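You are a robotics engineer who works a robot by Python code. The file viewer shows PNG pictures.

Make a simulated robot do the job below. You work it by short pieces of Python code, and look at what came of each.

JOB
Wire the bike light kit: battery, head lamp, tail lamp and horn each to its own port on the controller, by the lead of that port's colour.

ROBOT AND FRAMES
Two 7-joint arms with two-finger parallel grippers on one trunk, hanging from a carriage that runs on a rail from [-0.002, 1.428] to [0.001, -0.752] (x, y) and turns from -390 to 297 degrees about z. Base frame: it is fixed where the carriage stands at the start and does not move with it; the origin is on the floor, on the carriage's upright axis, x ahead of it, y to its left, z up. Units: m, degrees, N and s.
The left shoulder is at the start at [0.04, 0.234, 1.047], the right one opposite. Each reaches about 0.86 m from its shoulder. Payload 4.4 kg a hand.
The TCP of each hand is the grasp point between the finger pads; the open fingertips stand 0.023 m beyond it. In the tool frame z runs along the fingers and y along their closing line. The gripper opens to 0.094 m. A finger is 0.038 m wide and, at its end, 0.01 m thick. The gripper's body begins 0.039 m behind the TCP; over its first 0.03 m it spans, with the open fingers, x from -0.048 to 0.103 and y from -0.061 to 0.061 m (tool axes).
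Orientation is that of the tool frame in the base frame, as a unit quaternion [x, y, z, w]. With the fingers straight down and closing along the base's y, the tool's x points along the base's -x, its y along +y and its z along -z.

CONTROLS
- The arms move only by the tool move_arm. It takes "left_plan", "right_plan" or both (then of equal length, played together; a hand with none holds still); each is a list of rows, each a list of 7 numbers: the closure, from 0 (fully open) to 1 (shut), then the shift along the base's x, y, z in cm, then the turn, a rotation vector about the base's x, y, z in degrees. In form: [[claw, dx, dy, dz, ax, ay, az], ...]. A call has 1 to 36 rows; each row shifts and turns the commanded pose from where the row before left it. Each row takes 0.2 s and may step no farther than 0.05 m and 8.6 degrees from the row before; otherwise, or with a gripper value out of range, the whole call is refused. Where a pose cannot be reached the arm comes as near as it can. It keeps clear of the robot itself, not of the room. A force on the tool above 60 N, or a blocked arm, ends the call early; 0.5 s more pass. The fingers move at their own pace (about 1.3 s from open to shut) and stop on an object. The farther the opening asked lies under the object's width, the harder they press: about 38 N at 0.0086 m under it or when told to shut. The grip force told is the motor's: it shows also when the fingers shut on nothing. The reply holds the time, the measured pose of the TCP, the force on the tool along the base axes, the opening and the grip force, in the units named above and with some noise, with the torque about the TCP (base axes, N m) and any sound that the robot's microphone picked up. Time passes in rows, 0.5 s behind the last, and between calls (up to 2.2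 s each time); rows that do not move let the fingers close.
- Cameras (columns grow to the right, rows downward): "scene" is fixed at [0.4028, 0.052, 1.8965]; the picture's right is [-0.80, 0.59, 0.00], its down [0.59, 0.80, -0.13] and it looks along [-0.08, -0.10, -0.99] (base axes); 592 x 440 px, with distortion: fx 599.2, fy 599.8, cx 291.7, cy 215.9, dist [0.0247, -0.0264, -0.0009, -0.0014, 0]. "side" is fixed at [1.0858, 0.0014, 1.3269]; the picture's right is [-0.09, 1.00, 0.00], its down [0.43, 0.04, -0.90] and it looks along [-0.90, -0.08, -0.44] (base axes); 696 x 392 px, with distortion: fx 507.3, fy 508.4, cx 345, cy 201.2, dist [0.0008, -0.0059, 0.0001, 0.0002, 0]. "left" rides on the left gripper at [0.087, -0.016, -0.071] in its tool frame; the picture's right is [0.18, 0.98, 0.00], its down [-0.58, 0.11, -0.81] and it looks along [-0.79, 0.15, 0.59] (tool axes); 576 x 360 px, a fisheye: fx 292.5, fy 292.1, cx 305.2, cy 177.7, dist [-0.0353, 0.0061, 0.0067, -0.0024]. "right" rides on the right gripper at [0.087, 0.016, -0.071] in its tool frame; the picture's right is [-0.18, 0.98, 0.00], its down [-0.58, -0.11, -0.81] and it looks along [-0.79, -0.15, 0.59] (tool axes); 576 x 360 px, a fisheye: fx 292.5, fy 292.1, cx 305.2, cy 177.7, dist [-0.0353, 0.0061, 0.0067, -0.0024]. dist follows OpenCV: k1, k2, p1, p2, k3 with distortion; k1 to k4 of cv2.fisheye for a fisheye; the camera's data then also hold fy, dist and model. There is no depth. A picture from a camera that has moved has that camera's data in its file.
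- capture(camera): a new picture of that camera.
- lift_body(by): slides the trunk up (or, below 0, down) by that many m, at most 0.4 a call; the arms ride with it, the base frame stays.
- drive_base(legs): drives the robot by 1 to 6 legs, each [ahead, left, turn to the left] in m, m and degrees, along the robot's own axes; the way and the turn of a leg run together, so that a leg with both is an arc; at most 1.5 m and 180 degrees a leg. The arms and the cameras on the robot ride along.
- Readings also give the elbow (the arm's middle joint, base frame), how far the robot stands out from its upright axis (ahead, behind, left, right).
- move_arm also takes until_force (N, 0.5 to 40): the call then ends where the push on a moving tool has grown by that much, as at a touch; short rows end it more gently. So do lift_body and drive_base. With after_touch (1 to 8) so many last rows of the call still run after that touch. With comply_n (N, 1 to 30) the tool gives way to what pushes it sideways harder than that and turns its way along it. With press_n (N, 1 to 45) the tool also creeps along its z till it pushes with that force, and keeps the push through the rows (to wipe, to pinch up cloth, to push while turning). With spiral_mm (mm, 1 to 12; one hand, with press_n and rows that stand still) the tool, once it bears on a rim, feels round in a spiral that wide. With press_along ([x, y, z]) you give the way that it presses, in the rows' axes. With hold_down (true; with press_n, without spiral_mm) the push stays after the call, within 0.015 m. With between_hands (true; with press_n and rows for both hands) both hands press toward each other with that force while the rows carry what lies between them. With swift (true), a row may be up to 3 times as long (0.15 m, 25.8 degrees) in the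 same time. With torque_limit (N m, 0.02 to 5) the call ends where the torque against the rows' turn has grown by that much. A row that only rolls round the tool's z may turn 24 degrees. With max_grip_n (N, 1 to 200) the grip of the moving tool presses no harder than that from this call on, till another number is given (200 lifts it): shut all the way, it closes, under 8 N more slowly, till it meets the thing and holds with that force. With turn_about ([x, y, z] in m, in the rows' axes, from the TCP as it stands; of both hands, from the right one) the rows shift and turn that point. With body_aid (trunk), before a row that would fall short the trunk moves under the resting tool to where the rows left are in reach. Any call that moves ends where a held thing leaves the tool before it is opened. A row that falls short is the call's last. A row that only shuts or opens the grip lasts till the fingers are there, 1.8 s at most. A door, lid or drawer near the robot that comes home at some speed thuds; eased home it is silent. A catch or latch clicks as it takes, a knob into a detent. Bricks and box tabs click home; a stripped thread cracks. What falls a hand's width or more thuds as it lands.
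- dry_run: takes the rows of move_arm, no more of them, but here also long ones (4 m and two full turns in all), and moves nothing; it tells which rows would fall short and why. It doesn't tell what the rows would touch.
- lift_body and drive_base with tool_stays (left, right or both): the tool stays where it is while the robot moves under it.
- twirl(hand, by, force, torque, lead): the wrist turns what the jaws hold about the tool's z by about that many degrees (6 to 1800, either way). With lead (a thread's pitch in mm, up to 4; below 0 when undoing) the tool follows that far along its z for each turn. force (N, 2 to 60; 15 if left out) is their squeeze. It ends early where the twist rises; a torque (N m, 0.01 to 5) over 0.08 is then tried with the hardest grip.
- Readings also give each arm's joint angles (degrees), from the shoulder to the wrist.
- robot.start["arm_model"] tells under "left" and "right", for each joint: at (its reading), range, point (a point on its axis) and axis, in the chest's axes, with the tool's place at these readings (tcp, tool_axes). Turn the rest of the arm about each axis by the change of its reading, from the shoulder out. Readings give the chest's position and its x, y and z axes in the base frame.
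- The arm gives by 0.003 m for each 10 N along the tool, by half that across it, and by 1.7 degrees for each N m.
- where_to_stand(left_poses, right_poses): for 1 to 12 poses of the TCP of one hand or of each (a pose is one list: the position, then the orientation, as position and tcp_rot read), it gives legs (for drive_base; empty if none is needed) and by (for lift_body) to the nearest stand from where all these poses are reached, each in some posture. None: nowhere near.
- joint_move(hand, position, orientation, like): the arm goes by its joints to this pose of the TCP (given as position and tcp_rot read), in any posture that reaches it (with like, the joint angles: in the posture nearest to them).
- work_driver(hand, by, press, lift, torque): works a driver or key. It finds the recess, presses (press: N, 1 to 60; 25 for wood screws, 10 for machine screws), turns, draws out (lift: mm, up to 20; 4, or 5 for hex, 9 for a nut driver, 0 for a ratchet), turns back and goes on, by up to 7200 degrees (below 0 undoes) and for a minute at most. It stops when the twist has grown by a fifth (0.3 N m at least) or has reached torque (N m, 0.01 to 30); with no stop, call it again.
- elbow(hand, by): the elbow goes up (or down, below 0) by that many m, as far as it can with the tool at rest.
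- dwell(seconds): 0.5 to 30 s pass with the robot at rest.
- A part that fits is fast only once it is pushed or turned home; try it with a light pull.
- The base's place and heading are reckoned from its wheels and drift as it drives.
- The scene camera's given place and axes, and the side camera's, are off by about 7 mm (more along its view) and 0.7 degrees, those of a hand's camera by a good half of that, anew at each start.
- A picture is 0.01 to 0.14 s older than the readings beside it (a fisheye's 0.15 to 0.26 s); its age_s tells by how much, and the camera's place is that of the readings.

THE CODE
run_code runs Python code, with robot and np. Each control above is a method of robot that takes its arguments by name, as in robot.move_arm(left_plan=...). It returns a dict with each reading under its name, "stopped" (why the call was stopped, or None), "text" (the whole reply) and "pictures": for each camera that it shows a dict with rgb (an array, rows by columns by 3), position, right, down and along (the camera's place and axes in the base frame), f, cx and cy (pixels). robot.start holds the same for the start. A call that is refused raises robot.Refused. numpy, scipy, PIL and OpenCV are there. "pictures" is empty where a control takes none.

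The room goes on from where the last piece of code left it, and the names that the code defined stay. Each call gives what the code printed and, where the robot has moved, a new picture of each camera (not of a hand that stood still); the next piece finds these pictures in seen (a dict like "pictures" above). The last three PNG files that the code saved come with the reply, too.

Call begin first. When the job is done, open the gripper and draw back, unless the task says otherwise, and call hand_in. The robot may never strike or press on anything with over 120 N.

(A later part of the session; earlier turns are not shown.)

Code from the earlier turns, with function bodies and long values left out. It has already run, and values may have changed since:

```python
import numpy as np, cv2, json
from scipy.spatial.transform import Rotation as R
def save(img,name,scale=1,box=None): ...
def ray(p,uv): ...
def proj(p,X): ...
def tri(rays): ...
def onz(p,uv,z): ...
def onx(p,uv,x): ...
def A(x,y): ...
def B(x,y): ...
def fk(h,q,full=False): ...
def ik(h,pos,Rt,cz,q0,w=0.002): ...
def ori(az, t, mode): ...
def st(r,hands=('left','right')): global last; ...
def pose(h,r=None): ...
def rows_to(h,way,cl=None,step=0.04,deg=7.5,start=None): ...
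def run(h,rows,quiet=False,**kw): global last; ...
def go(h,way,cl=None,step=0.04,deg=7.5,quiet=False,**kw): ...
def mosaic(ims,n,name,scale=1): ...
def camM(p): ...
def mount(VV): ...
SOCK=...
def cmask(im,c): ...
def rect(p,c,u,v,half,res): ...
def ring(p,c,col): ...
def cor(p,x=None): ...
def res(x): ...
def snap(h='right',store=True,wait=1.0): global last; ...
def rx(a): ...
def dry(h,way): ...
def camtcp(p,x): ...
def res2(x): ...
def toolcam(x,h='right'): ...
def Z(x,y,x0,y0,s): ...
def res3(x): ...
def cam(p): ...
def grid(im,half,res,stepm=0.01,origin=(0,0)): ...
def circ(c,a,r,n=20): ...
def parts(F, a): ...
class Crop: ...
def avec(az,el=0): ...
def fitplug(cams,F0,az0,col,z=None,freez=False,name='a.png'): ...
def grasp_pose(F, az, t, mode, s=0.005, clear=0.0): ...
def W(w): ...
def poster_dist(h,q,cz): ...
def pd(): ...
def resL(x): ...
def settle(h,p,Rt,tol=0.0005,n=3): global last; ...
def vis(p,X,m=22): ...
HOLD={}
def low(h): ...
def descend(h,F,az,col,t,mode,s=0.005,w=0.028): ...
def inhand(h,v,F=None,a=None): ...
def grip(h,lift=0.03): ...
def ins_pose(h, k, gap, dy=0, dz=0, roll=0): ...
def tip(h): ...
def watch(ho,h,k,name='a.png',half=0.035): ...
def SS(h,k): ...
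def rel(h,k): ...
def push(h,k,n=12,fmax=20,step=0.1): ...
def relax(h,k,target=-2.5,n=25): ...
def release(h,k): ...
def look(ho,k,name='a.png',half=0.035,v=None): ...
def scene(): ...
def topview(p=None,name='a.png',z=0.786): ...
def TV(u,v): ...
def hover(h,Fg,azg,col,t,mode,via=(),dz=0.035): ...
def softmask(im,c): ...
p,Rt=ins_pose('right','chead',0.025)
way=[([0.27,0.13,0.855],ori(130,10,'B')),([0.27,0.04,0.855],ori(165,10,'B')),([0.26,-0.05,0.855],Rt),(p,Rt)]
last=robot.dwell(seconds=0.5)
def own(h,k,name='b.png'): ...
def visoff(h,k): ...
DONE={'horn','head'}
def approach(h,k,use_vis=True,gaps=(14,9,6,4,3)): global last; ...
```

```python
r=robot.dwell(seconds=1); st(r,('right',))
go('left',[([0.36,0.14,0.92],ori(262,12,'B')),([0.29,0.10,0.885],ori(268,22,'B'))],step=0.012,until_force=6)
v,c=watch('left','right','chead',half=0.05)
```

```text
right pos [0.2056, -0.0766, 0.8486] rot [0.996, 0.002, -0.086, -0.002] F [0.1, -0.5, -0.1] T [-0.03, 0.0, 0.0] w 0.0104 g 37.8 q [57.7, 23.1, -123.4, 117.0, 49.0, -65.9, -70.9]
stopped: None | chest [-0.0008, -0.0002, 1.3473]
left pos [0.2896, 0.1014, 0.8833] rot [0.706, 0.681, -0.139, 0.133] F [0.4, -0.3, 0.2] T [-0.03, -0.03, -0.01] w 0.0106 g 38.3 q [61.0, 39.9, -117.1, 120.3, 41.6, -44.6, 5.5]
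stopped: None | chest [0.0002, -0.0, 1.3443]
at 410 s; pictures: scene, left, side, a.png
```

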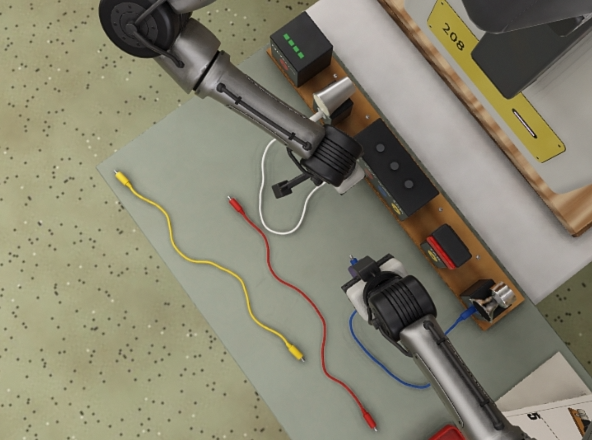

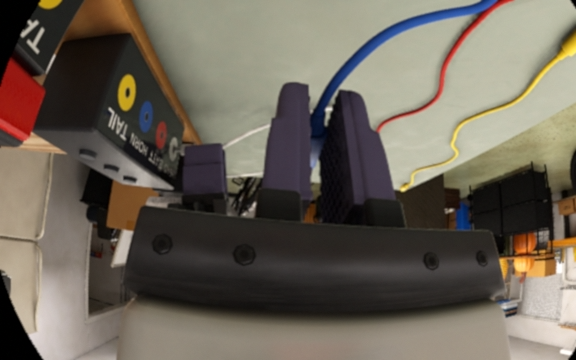

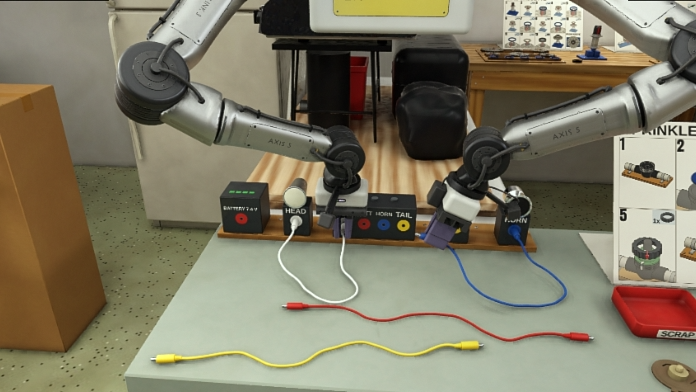

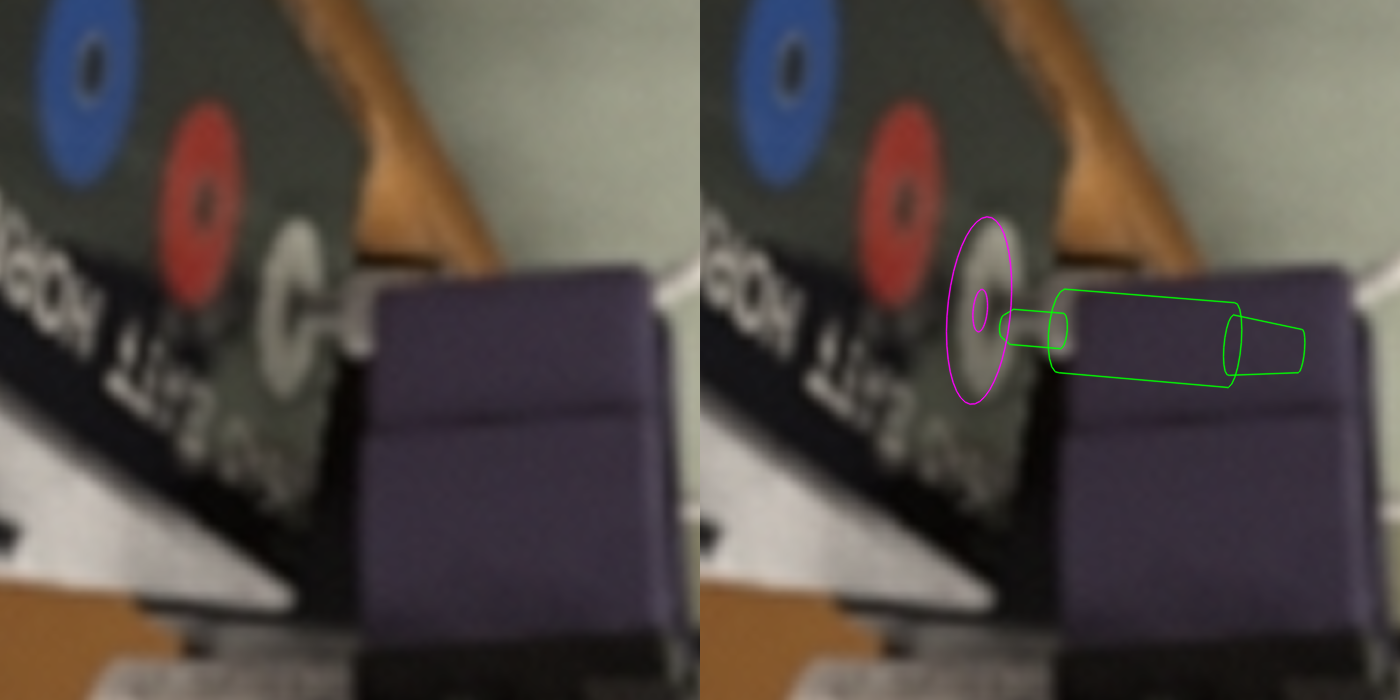

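```python
r=push('right','chead',24,15)
v,c=watch('left','right','chead',half=0.05)
```

```text
[ 2.7 -0.9  2. ] [1.6, -1.8, 0.7] [-0.03, 0.01, 0.04] 0.0104
[-0.6  0.  -0.5] [2.4, -1.1, -0.2] [0.0, 0.0, 0.02] 0.0104
[-0.6  0.  -0.5] [3.1, -0.8, -0.4] [-0.01, -0.07, 0.06] 0.0104
[ 0.1 -0.2  0.8] [2.4, -1.5, -1.2] [-0.02, -0.1, 0.01] 0.0104
[-0.5 -0.2  0.9] [4.0, -1.6, 1.3] [-0.04, 0.0, 0.08] 0.0104
[-2.  -0.4  0.8] [5.1, -1.3, -0.7] [-0.02, -0.13, 0.07] 0.0104
[-2.1 -0.9  0.2] [5.4, -2.1, 1.8] [-0.03, -0.01, 0.03] 0.0104
[-2.  -1.   0.2] [6.7, -0.7, 2.4] [-0.05, -0.05, 0.06] 0.0104
[-2.5 -0.9  0.1] [8.5, -0.2, 2.2] [-0.01, -0.11, 0.04] 0.0104
[-2.8 -0.5  1.2] [8.0, -0.1, 0.9] [-0.01, -0.14, 0.0] 0.0104
[-3.2 -0.5  1.2] [8.2, -1.2, 1.7] [-0.02, -0.14, 0.01] 0.0104
[-6.4 -1.   2. ] [7.8, 0.3, 1.5] [-0.06, -0.13, 0.02] 0.0104
  >> heard: snap
[-7.2 -1.7  0.4] [7.7, -0.9, 1.6] [-0.02, -0.11, 0.07] 0.0104
[-7.3 -1.6  0.4] [7.5, -1.8, 1.6] [-0.03, -0.11, 0.05] 0.0104
[-7.6 -1.3  0.1] [8.7, -0.9, 2.3] [0.01, -0.13, 0.02] 0.0104
[-7.5 -1.3 -0. ] [10.2, -2.6, 2.1] [-0.06, -0.16, 0.01] 0.0104
[-7.4 -1.3 -0.1] [12.1, -1.2, 1.7] [0.02, -0.17, 0.06] 0.0104
[-7.6 -1.3  0.1] [15.2, -0.5, -1.0] [-0.02, -0.27, 0.04] 0.0104
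at 428 s; pictures: scene, right, side, a.png
```

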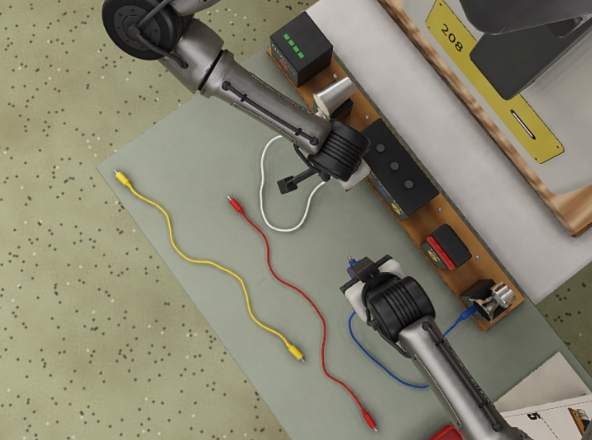

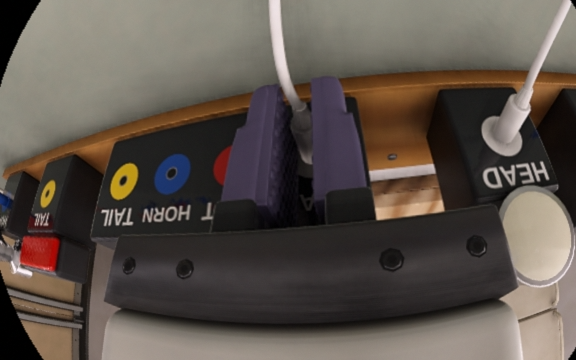

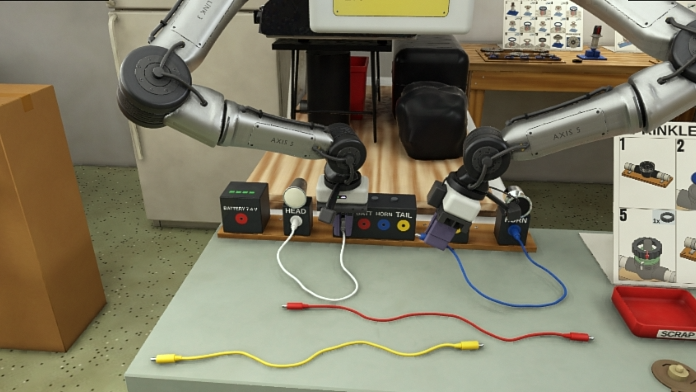

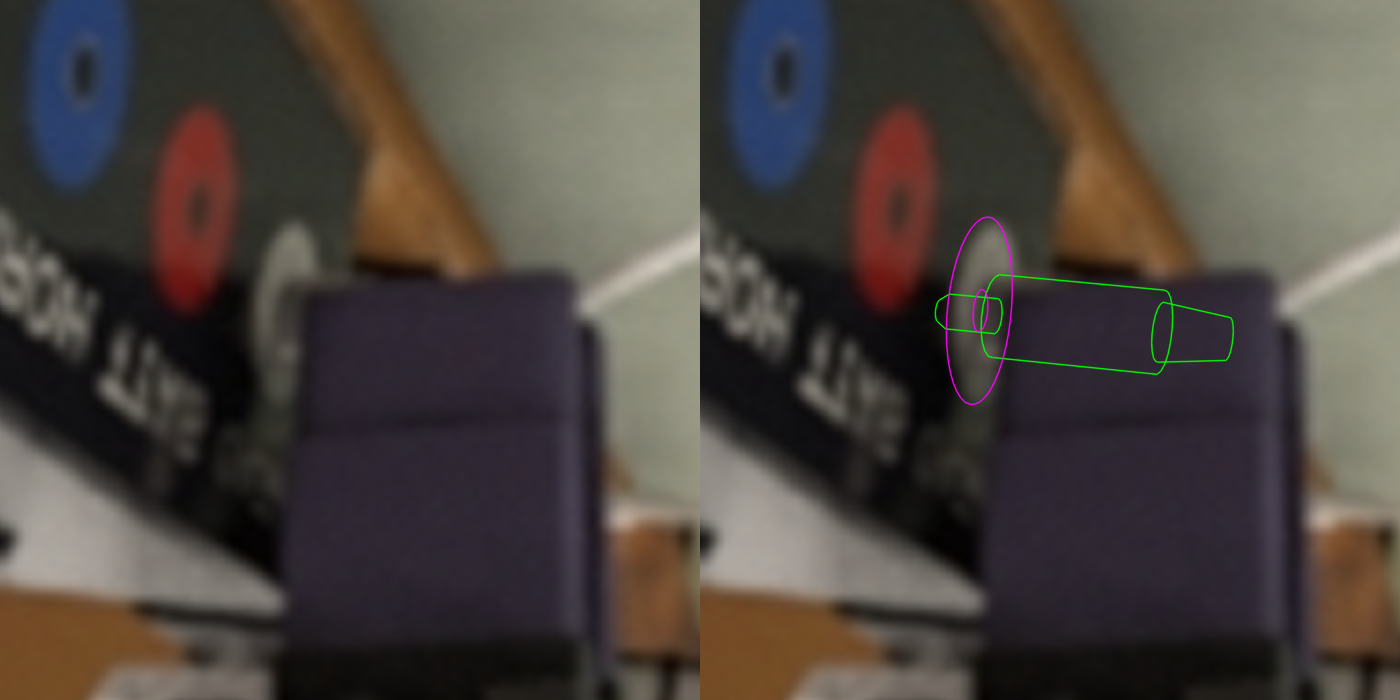

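```python
relax('right','chead',target=-2.0)
release('right','chead'); DONE.add('chead')
_=look('left','chead')
go('right',[([0.27,-0.14,0.94],ori(130,15,'B')),([0.28,-0.17,0.90],ori(125,22,'B'))],cl=0)
```

```text
[-7.5 -1.3  0. ] [10.9, 0.3, 0.9]
[-7.5 -1.3 -0. ] [6.6, -0.6, -0.4]
[-7.5 -1.3 -0. ] [6.7, -1.1, 1.4]
[-7.6 -1.3  0.1] [4.2, -2.1, 1.5]
[-7.6 -1.3  0.1] [4.3, -0.7, 2.1]
[-7.6 -1.4  0.1] [3.1, 0.4, -0.6]
[-7.5 -1.3 -0. ] [0.2, 0.3, -0.2]
[-7.5 -1.3 -0. ] [-0.2, 0.5, 0.3]
[-7.5 -1.3 -0. ] [0.1, -0.5, -0.1]
[-7.5 -1.3  0.1] [-1.1, 1.4, -0.2]
[-7.5 -1.4  0.1] [-4.4, 0.2, 0.0]
before opening [0.6, 0.5, -0.1]
right pos [0.2587, -0.0768, 0.9257] rot [0.996, 0.001, -0.086, 0.0] F [-0.2, 0.4, -0.4] T [0.01, 0.01, 0.04] w 0.0216 g 0.0 q [68.3, 26.0, -117.8, 123.1, 61.6, -69.6, -75.2]
stopped: None | chest [-0.0005, -0.0004, 1.3449]
right pos [0.2803, -0.1683, 0.8974] rot [0.87, -0.455, -0.169, -0.087] F [0.0, -0.3, -0.1] T [-0.02, -0.02, -0.01] w 0.0942 g 0.0 q [58.4, 50.0, -109.4, 120.1, 65.8, -51.2, -51.5]
stopped: None | chest [0.0, 0.0001, 1.3473]
at 450 s; pictures: scene, right, left, side, a.png
```

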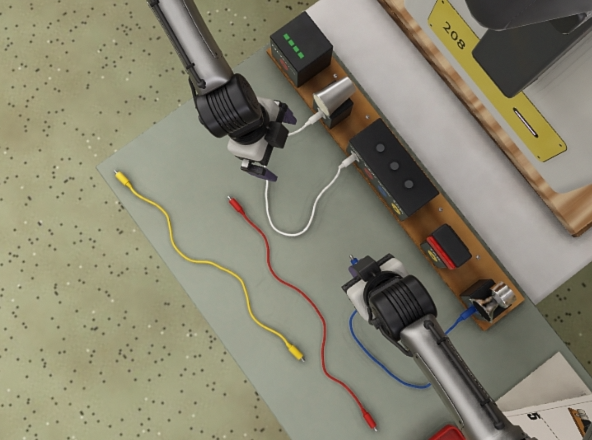

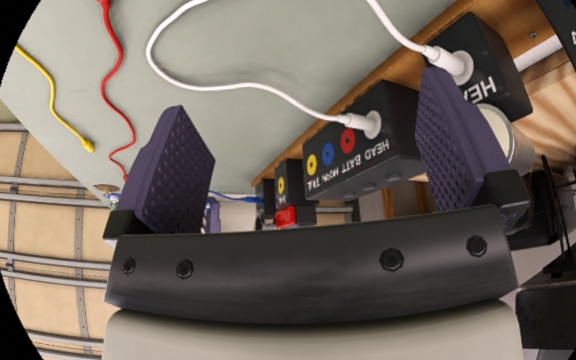

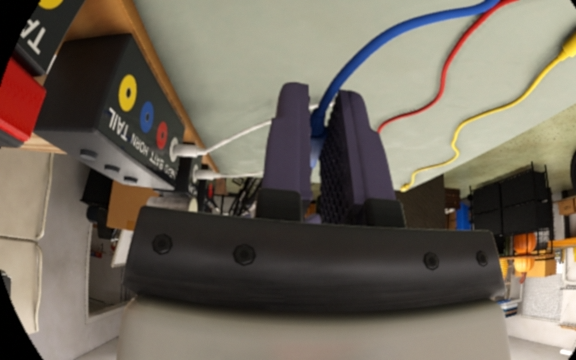

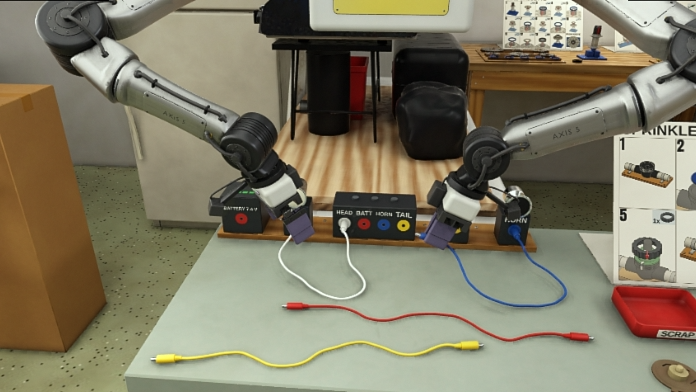

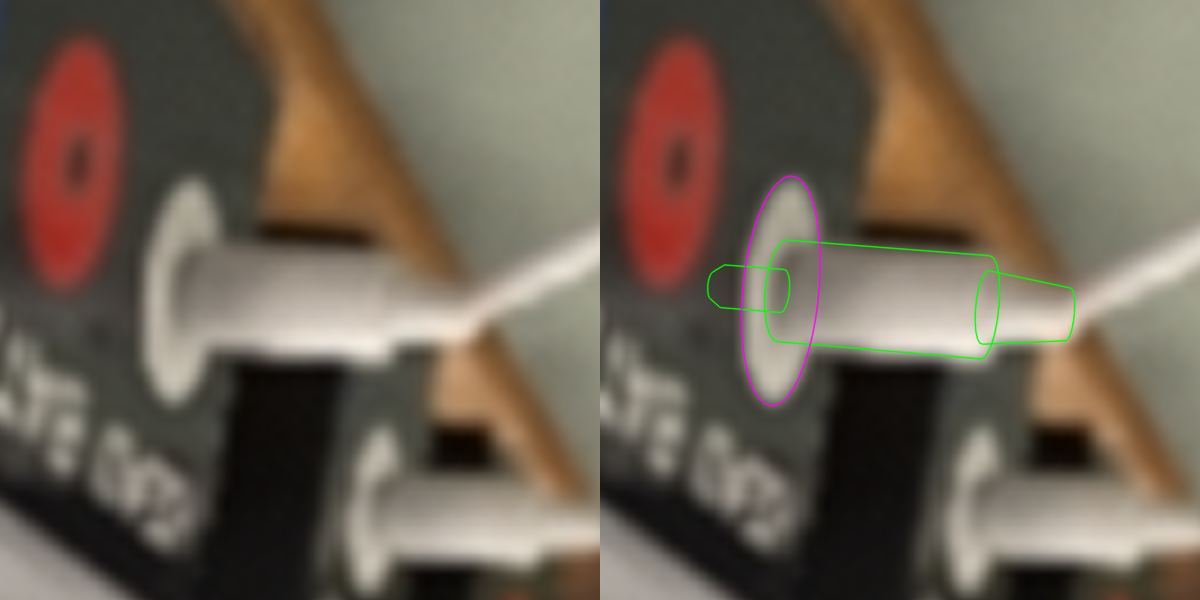

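```python
p,Rt=ins_pose('left','chorn',0.025); print(p)
way=[([0.28,0.06,0.87],ori(235,10,'B')),([0.26,0.01,0.855],ori(190,5,'B')),(p,Rt)]
d=dry('left',way+[ins_pose('left','chorn',-0.012)])
go('left',way,step=0.012,deg=5); print(pd())
own('left','chorn'); print(rel('left','chorn'))
v,c=watch('right','left','chorn',half=0.05)
```

```text
[0.2254 0.0038 0.8464]
every row is in reach
left pos [0.228, 0.0029, 0.8465] rot [0.999, 0.002, -0.043, 0.001] F [-0.2, 0.2, 0.0] T [0.02, 0.06, 0.01] w 0.0105 g 38.0 q [63.5, 8.2, -127.8, 109.4, 52.2, -62.7, -61.7]
stopped: None | chest [0.0, 0.0001, 1.347]
0.293
ctail seen off by [ 0.  -0.7 -0.3]
tail seen off by [ 0.  -0.5  0.1]
[27.4 -0.8  0.3]
at 457 s; pictures: scene, left, side, b.png, a.png
```

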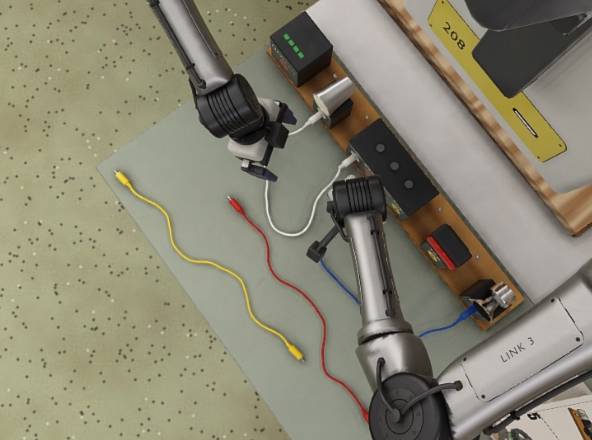

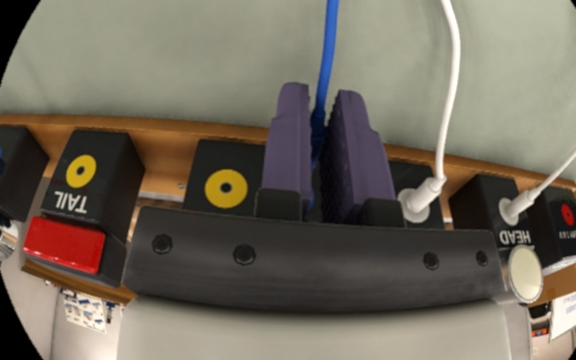

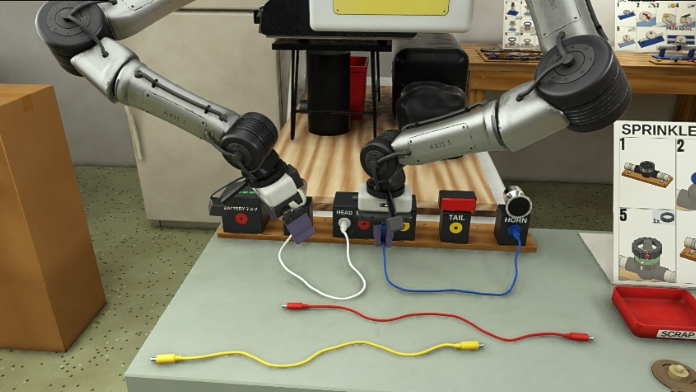

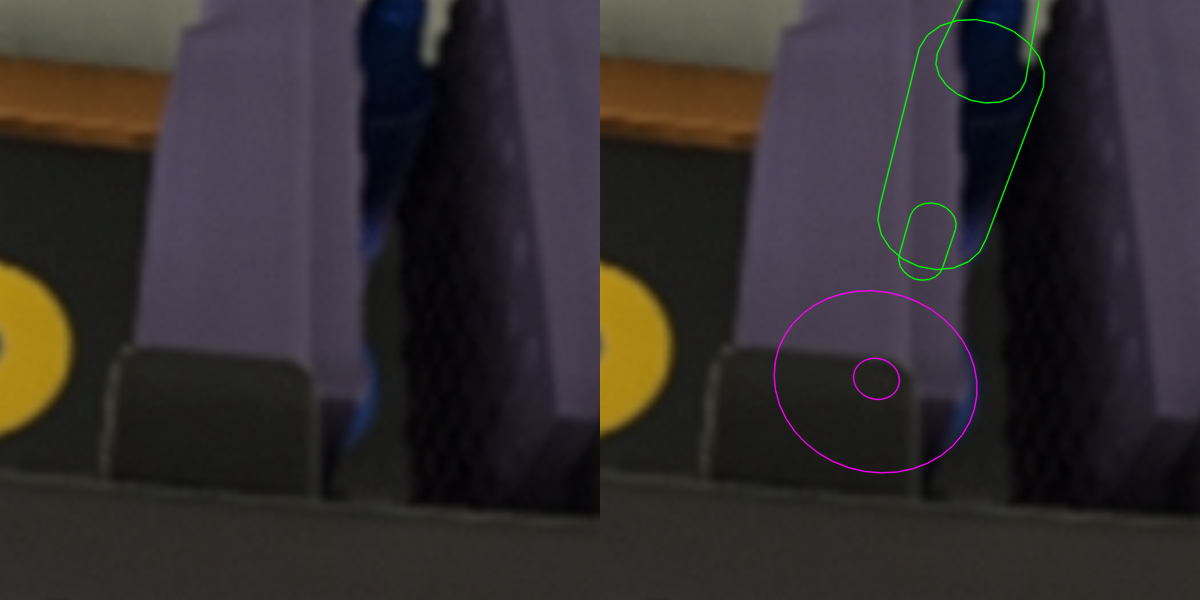

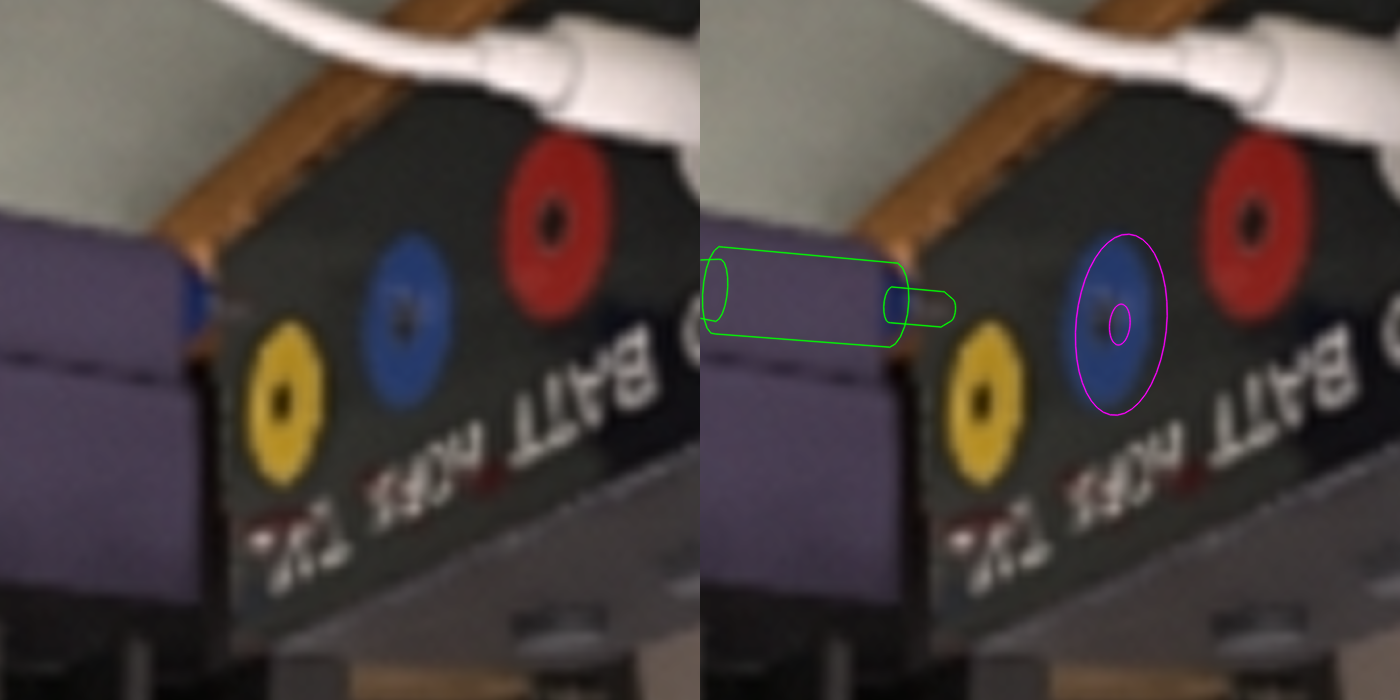

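```python
approach('left','chorn',gaps=(16,11,7))
v,c=watch('right','left','chorn',half=0.04)
```

```text
gap [27.3 -0.2  0.5] rings 2 [ 0.  -0.7 -0.2]
gap [16.  -1.   0.2] rings 2 [ 0.   0.6 -0.7]
gap [9.7 0.1 0.3] rings 2 [0.  0.4 0.9]
final [7.1 0.2 0.7]
left pos [0.2024, 0.0041, 0.8465] rot [0.999, 0.002, -0.046, 0.0] F [-0.7, 1.2, 0.5] T [0.0, 0.05, -0.01] w 0.0106 g 38.0 q [61.8, 7.5, -128.5, 111.6, 49.5, -64.7, -58.1]
stopped: stopped in row 7 (left hand): the force on the tool changed by as much as was asked; the commanded pose now lies on the row's line, as far along as the tool got | chest [-0.0001, 0.0002, 1.347]
at resistance [2.  0.2 0.2] [-0.7, 1.2, 0.5] [0.0, 0.05, -0.01]
at 465 s; pictures: scene, left, side, a.png
```

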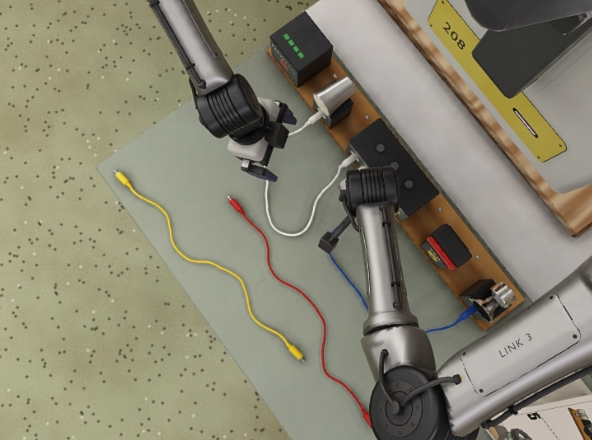

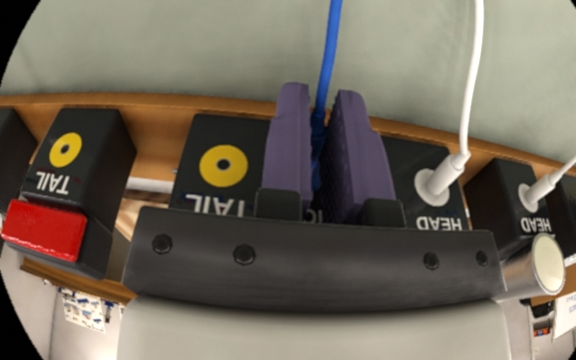

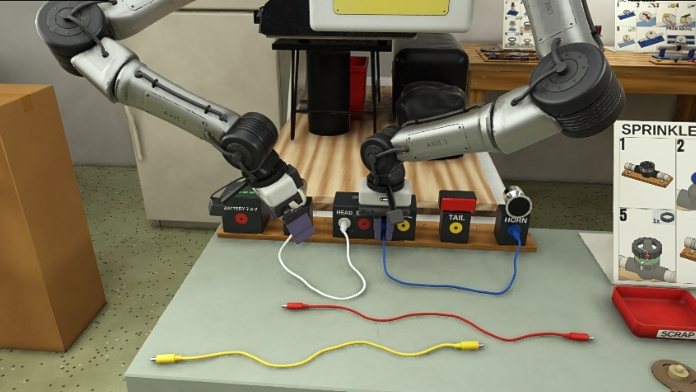

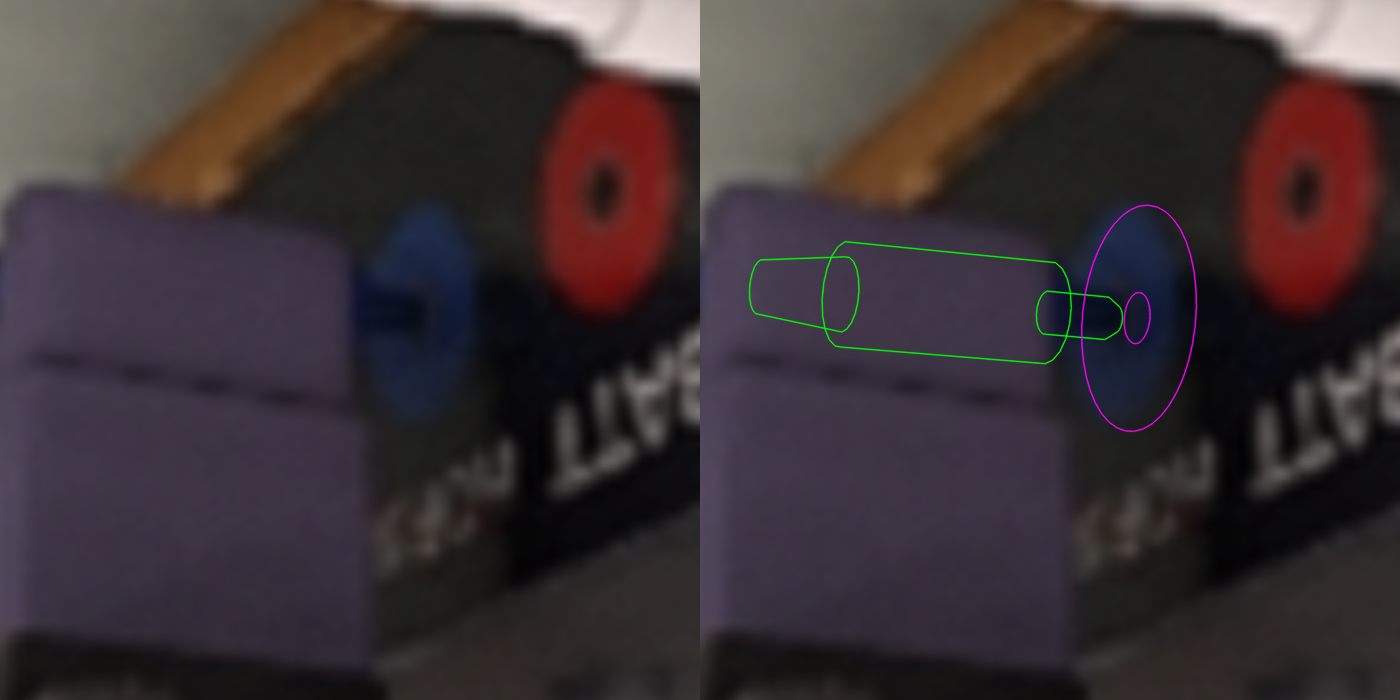

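```python
r=push('left','chorn',24,15)
v,c=watch('right','left','chorn',half=0.04)
```

```text
[2.  0.6 0.4] [0.7, 0.1, 0.4] [0.0, 0.0, -0.01] 0.0106
[ 0.1 -0.4  0. ] [2.2, 0.2, -0.3] [0.03, -0.01, -0.02] 0.0106
[-0.3 -0.4  0. ] [2.5, 0.0, -1.2] [0.04, -0.04, 0.0] 0.0106
[0.1 0.7 0.8] [3.6, -0.3, 0.4] [-0.02, -0.03, -0.01] 0.0106
[ 0.5 -1.2  1.1] [3.0, 1.2, -0.5] [0.03, -0.1, -0.03] 0.0106
[ 0.3 -1.2  1.1] [5.0, 0.6, 0.0] [0.01, -0.08, -0.03] 0.0106
[-0.9 -0.   0.1] [4.3, 1.1, 0.1] [0.01, -0.09, -0.04] 0.0106
[-1.3 -0.   0. ] [5.2, 1.6, -0.4] [0.03, -0.1, -0.09] 0.0106
[-2.1  0.8  0.8] [7.4, 1.6, -0.5] [0.08, -0.14, -0.01] 0.0106
[-2.5  0.8  0.9] [7.2, 0.5, 1.5] [-0.01, -0.1, -0.04] 0.0106
[-2.8  0.2 -0.7] [9.7, 1.0, 1.1] [0.0, -0.09, 0.01] 0.0106
[-2.9  0.3 -0.6] [11.4, 0.5, 1.5] [0.03, -0.08, -0.03] 0.0106
  >> heard: snap
[-6.4  0.2 -0.1] [8.3, -0.8, -1.3] [0.0, -0.16, 0.06] 0.0106
[-6.3  0.3 -0.8] [9.0, -0.3, -0.9] [0.01, -0.21, -0.02] 0.0106
[-6.4  0.3 -0.8] [10.0, 2.2, 1.8] [0.03, -0.17, -0.08] 0.0106
[-6.4  0.2 -0.8] [11.6, 1.7, 1.9] [0.03, -0.15, -0.07] 0.0106
[-6.3  0.2 -0.8] [11.5, 2.2, 3.5] [0.05, -0.14, -0.1] 0.0106
[-6.3  0.2 -0.9] [14.8, 0.3, 0.7] [0.04, -0.18, -0.02] 0.0106
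[-6.3  0.2 -1. ] [15.3, 1.1, -1.3] [0.03, -0.25, -0.04] 0.0106
at 483 s; pictures: scene, right, left, side, a.png
```

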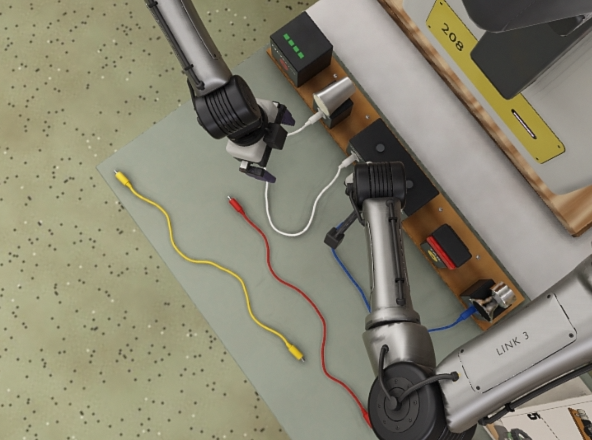

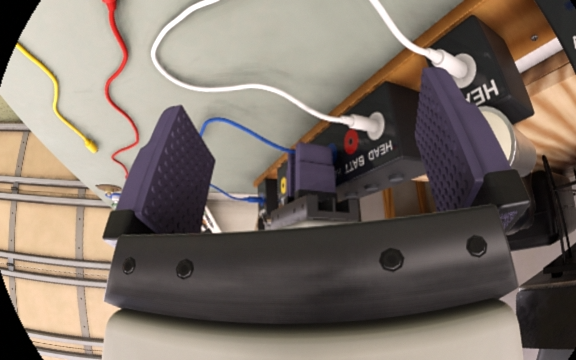

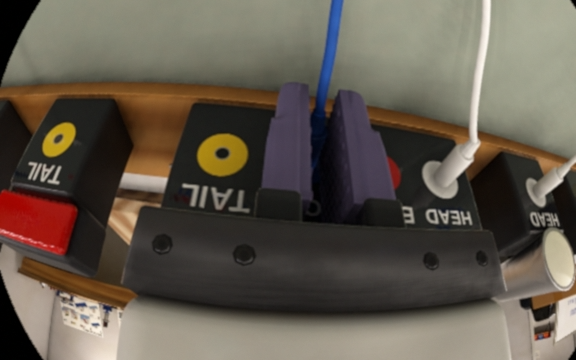

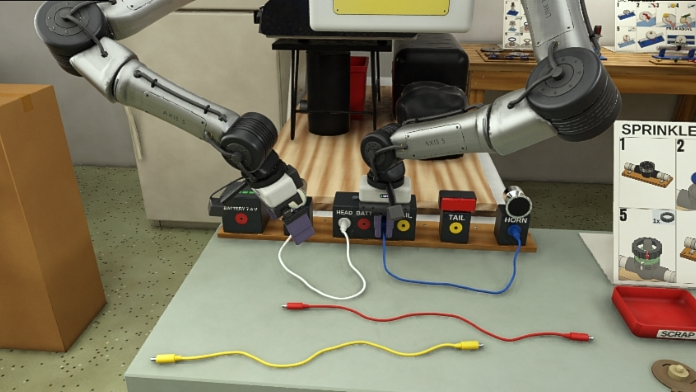

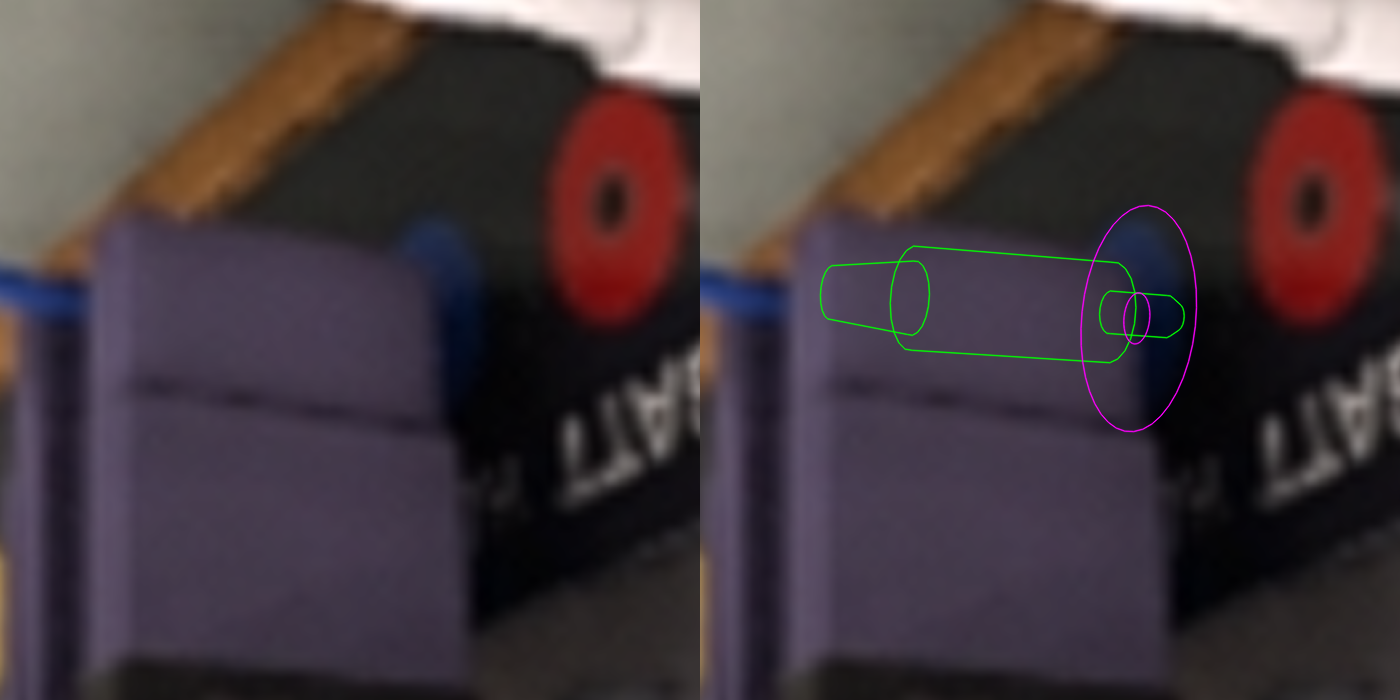

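```python
def relax(h,k,target=-2.0,n=25):
    x0=rel(h,k)[0]
    for i in range(n):
        f=last[h+'_ft_force'][0]
        stp=0.2 if f>7 else 0.07
        r=run(h,[[1,stp,0,0,0,0,0]]+[[1,0,0,0,0,0,0]]*4,quiet=True)
        f=r[h+'_ft_force']
        if f[0]<target or rel(h,k)[0]>x0+1.8: break
    print('pull test',x0,rel(h,k),f)
relax('left','chorn')
release('left','chorn'); DONE.add('chorn')
_=look('right','chorn')
go('left',[([0.33,0.15,1.0],ori(250,0,'B')),([0.42,0.36,1.15],ori(180,0,'F'))]); print(pd())
go('right',[([0.30,-0.25,0.98],ori(90,5,'B')),([0.33,-0.36,1.02],ori(270,0,'F'))])
sc=topview(name='b.png')
```

```text
pull test -6.3 [-6.3  0.1 -0.8] [-3.3, -0.5, -0.3]
before opening [3.0, 0.6, 0.8]
left pos [0.2567, 0.0044, 0.9248] rot [0.999, 0.002, -0.044, 0.0] F [-0.3, 0.7, 0.0] T [-0.01, -0.01, 0.02] w 0.0222 g 0.0 q [72.3, 10.9, -122.3, 117.8, 60.6, -66.9, -63.1]
stopped: None | chest [0.0005, 0.0007, 1.3471]
left pos [0.4208, 0.3602, 1.1491] rot [0.001, 1.0, 0.001, 0.002] F [0.3, -0.1, 0.2] T [0.02, -0.04, 0.01] w 0.0222 g 0.0 q [90.6, 72.6, -96.1, 121.0, 87.0, -85.0, 48.4]
stopped: None | chest [0.0004, 0.0001, 1.3418]
0.298
right pos [0.3299, -0.3608, 1.0229] rot [0.707, -0.707, -0.003, 0.0] F [0.9, 0.6, -0.7] T [-0.01, -0.01, -0.03] w 0.0942 g 0.0 q [69.2, 78.8, -98.5, 130.3, 67.6, -71.0, -34.6]
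stopped: None | chest [0.0005, 0.0003, 1.3418]
at 510 s; pictures: scene, right, left, side, a.png, b.png
```

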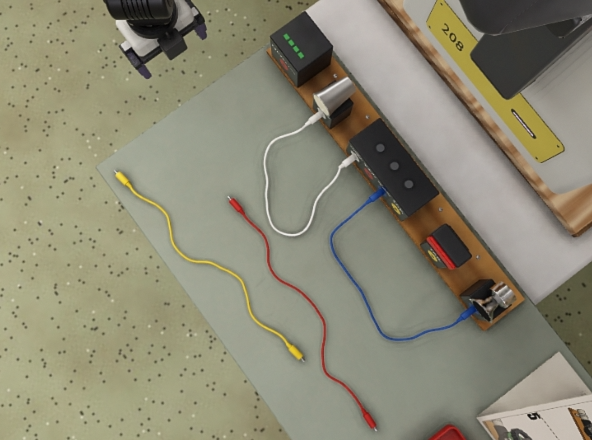

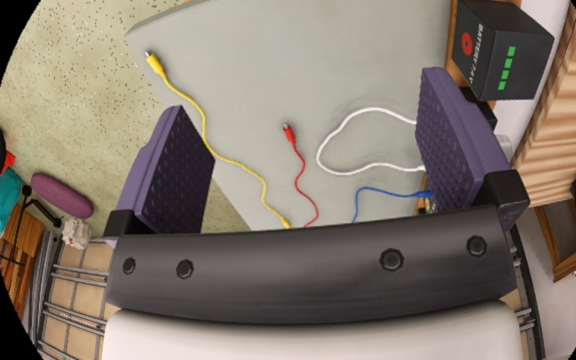

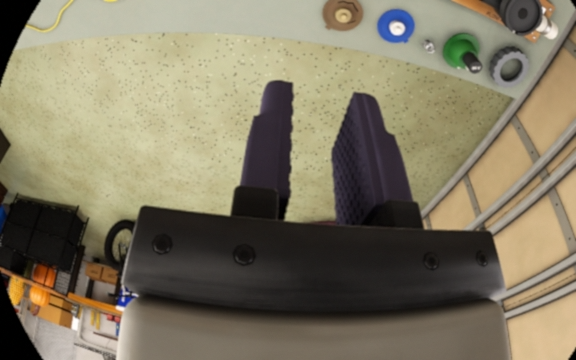

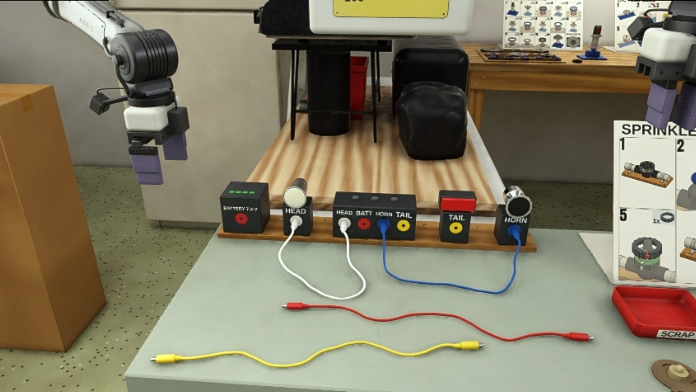

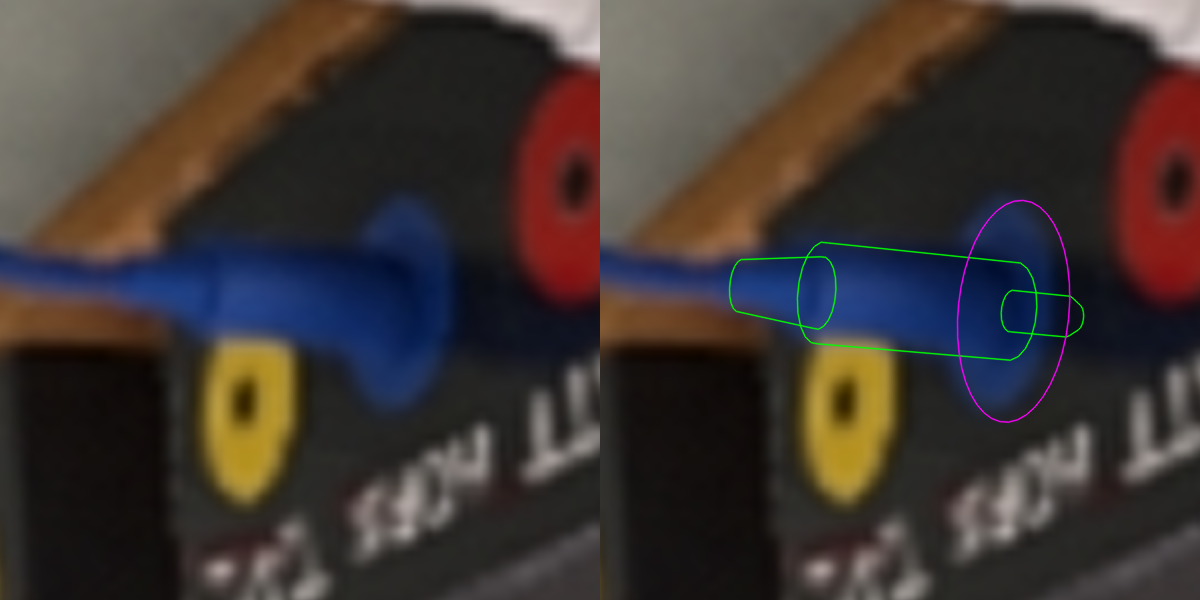

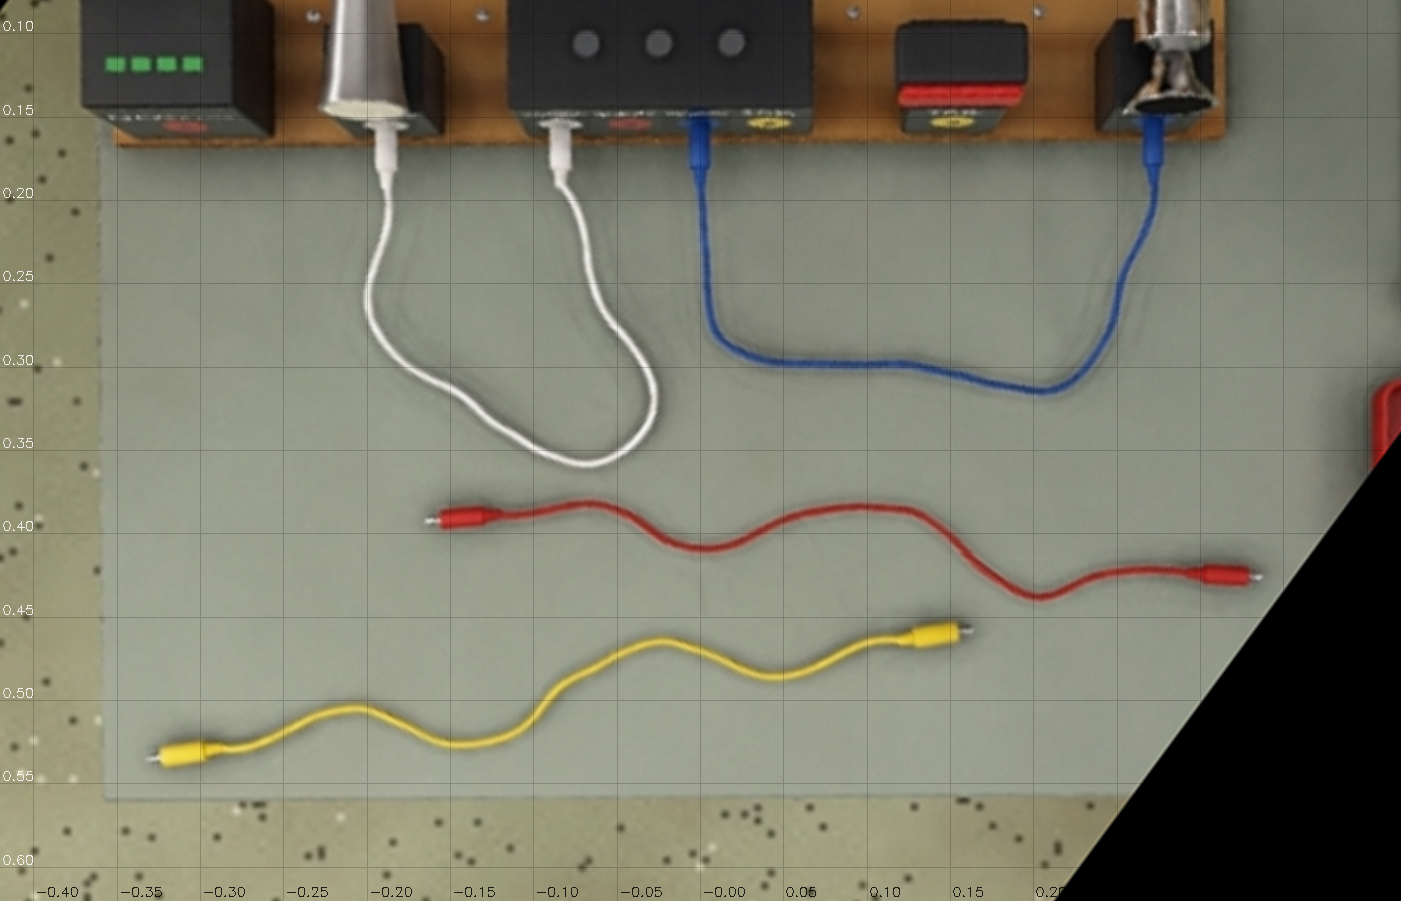

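```python
F,az=hover('right',TV(440,519)+[0.001,0.004,0],275,'red',10,'F')
F,az=descend('right',F,az,'red',10,'F',s=0.006)
if abs(HOLD['right']['F'][1])<0.003 and low('right')<0.782: grip('right',0.04)
```

```text
every row is in reach
right pos [0.3899, -0.1241, 0.8391] rot [0.734, -0.673, 0.064, 0.057] F [-0.4, 0.6, 0.5] T [0.01, -0.02, -0.01] w 0.0284 g 0.1 q [56.8, 27.7, -106.0, 98.2, 51.1, -76.0, -11.5]
stopped: None | chest [0.0004, 0.0001, 1.3423]
[ 0.3919 -0.1529  0.7861] 274.6
refit [ 0.3897 -0.1539  0.7861] 274.5
settle [ 1.6277  0.3796 -0.3499]
right pos [0.3883, -0.126, 0.8064] rot [0.734, -0.673, 0.064, 0.061] F [0.4, -0.5, -0.3] T [0.01, -0.02, 0.0] w 0.0284 g 0.0 q [54.1, 26.0, -106.5, 92.5, 49.6, -73.0, -13.1]
stopped: stopped in row 8 (right hand): the force on the tool changed by as much as was asked; the commanded pose now lies on the row's line, as far along as the tool got | chest [0.0004, 0.0001, 1.3423]
lowest 0.7804 F [0.1, 0.0, 0.0]
in tool [0.0233 0.0004 0.0247] [0.9839 0.0042 0.1789] sticks out 0.0046
right pos [0.3885, -0.1259, 0.8064] rot [0.733, -0.674, 0.065, 0.062] F [-0.8, 0.1, -0.5] T [0.0, 0.01, -0.03] w 0.0105 g 37.6 q [54.1, 26.0, -106.5, 92.5, 49.7, -73.0, -13.1]
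stopped: None | chest [0.0004, 0.0001, 1.3423]
right pos [0.389, -0.1246, 0.8472] rot [0.733, -0.674, 0.065, 0.062] F [0.4, 0.4, -0.4] T [-0.03, 0.0, -0.03] w 0.0105 g 38.6 q [57.0, 28.2, -105.1, 99.0, 51.5, -77.4, -11.8]
stopped: None | chest [0.0004, 0.0001, 1.3423]
at 527 s; pictures: scene, right, side, c.png, a.png, b.png
```

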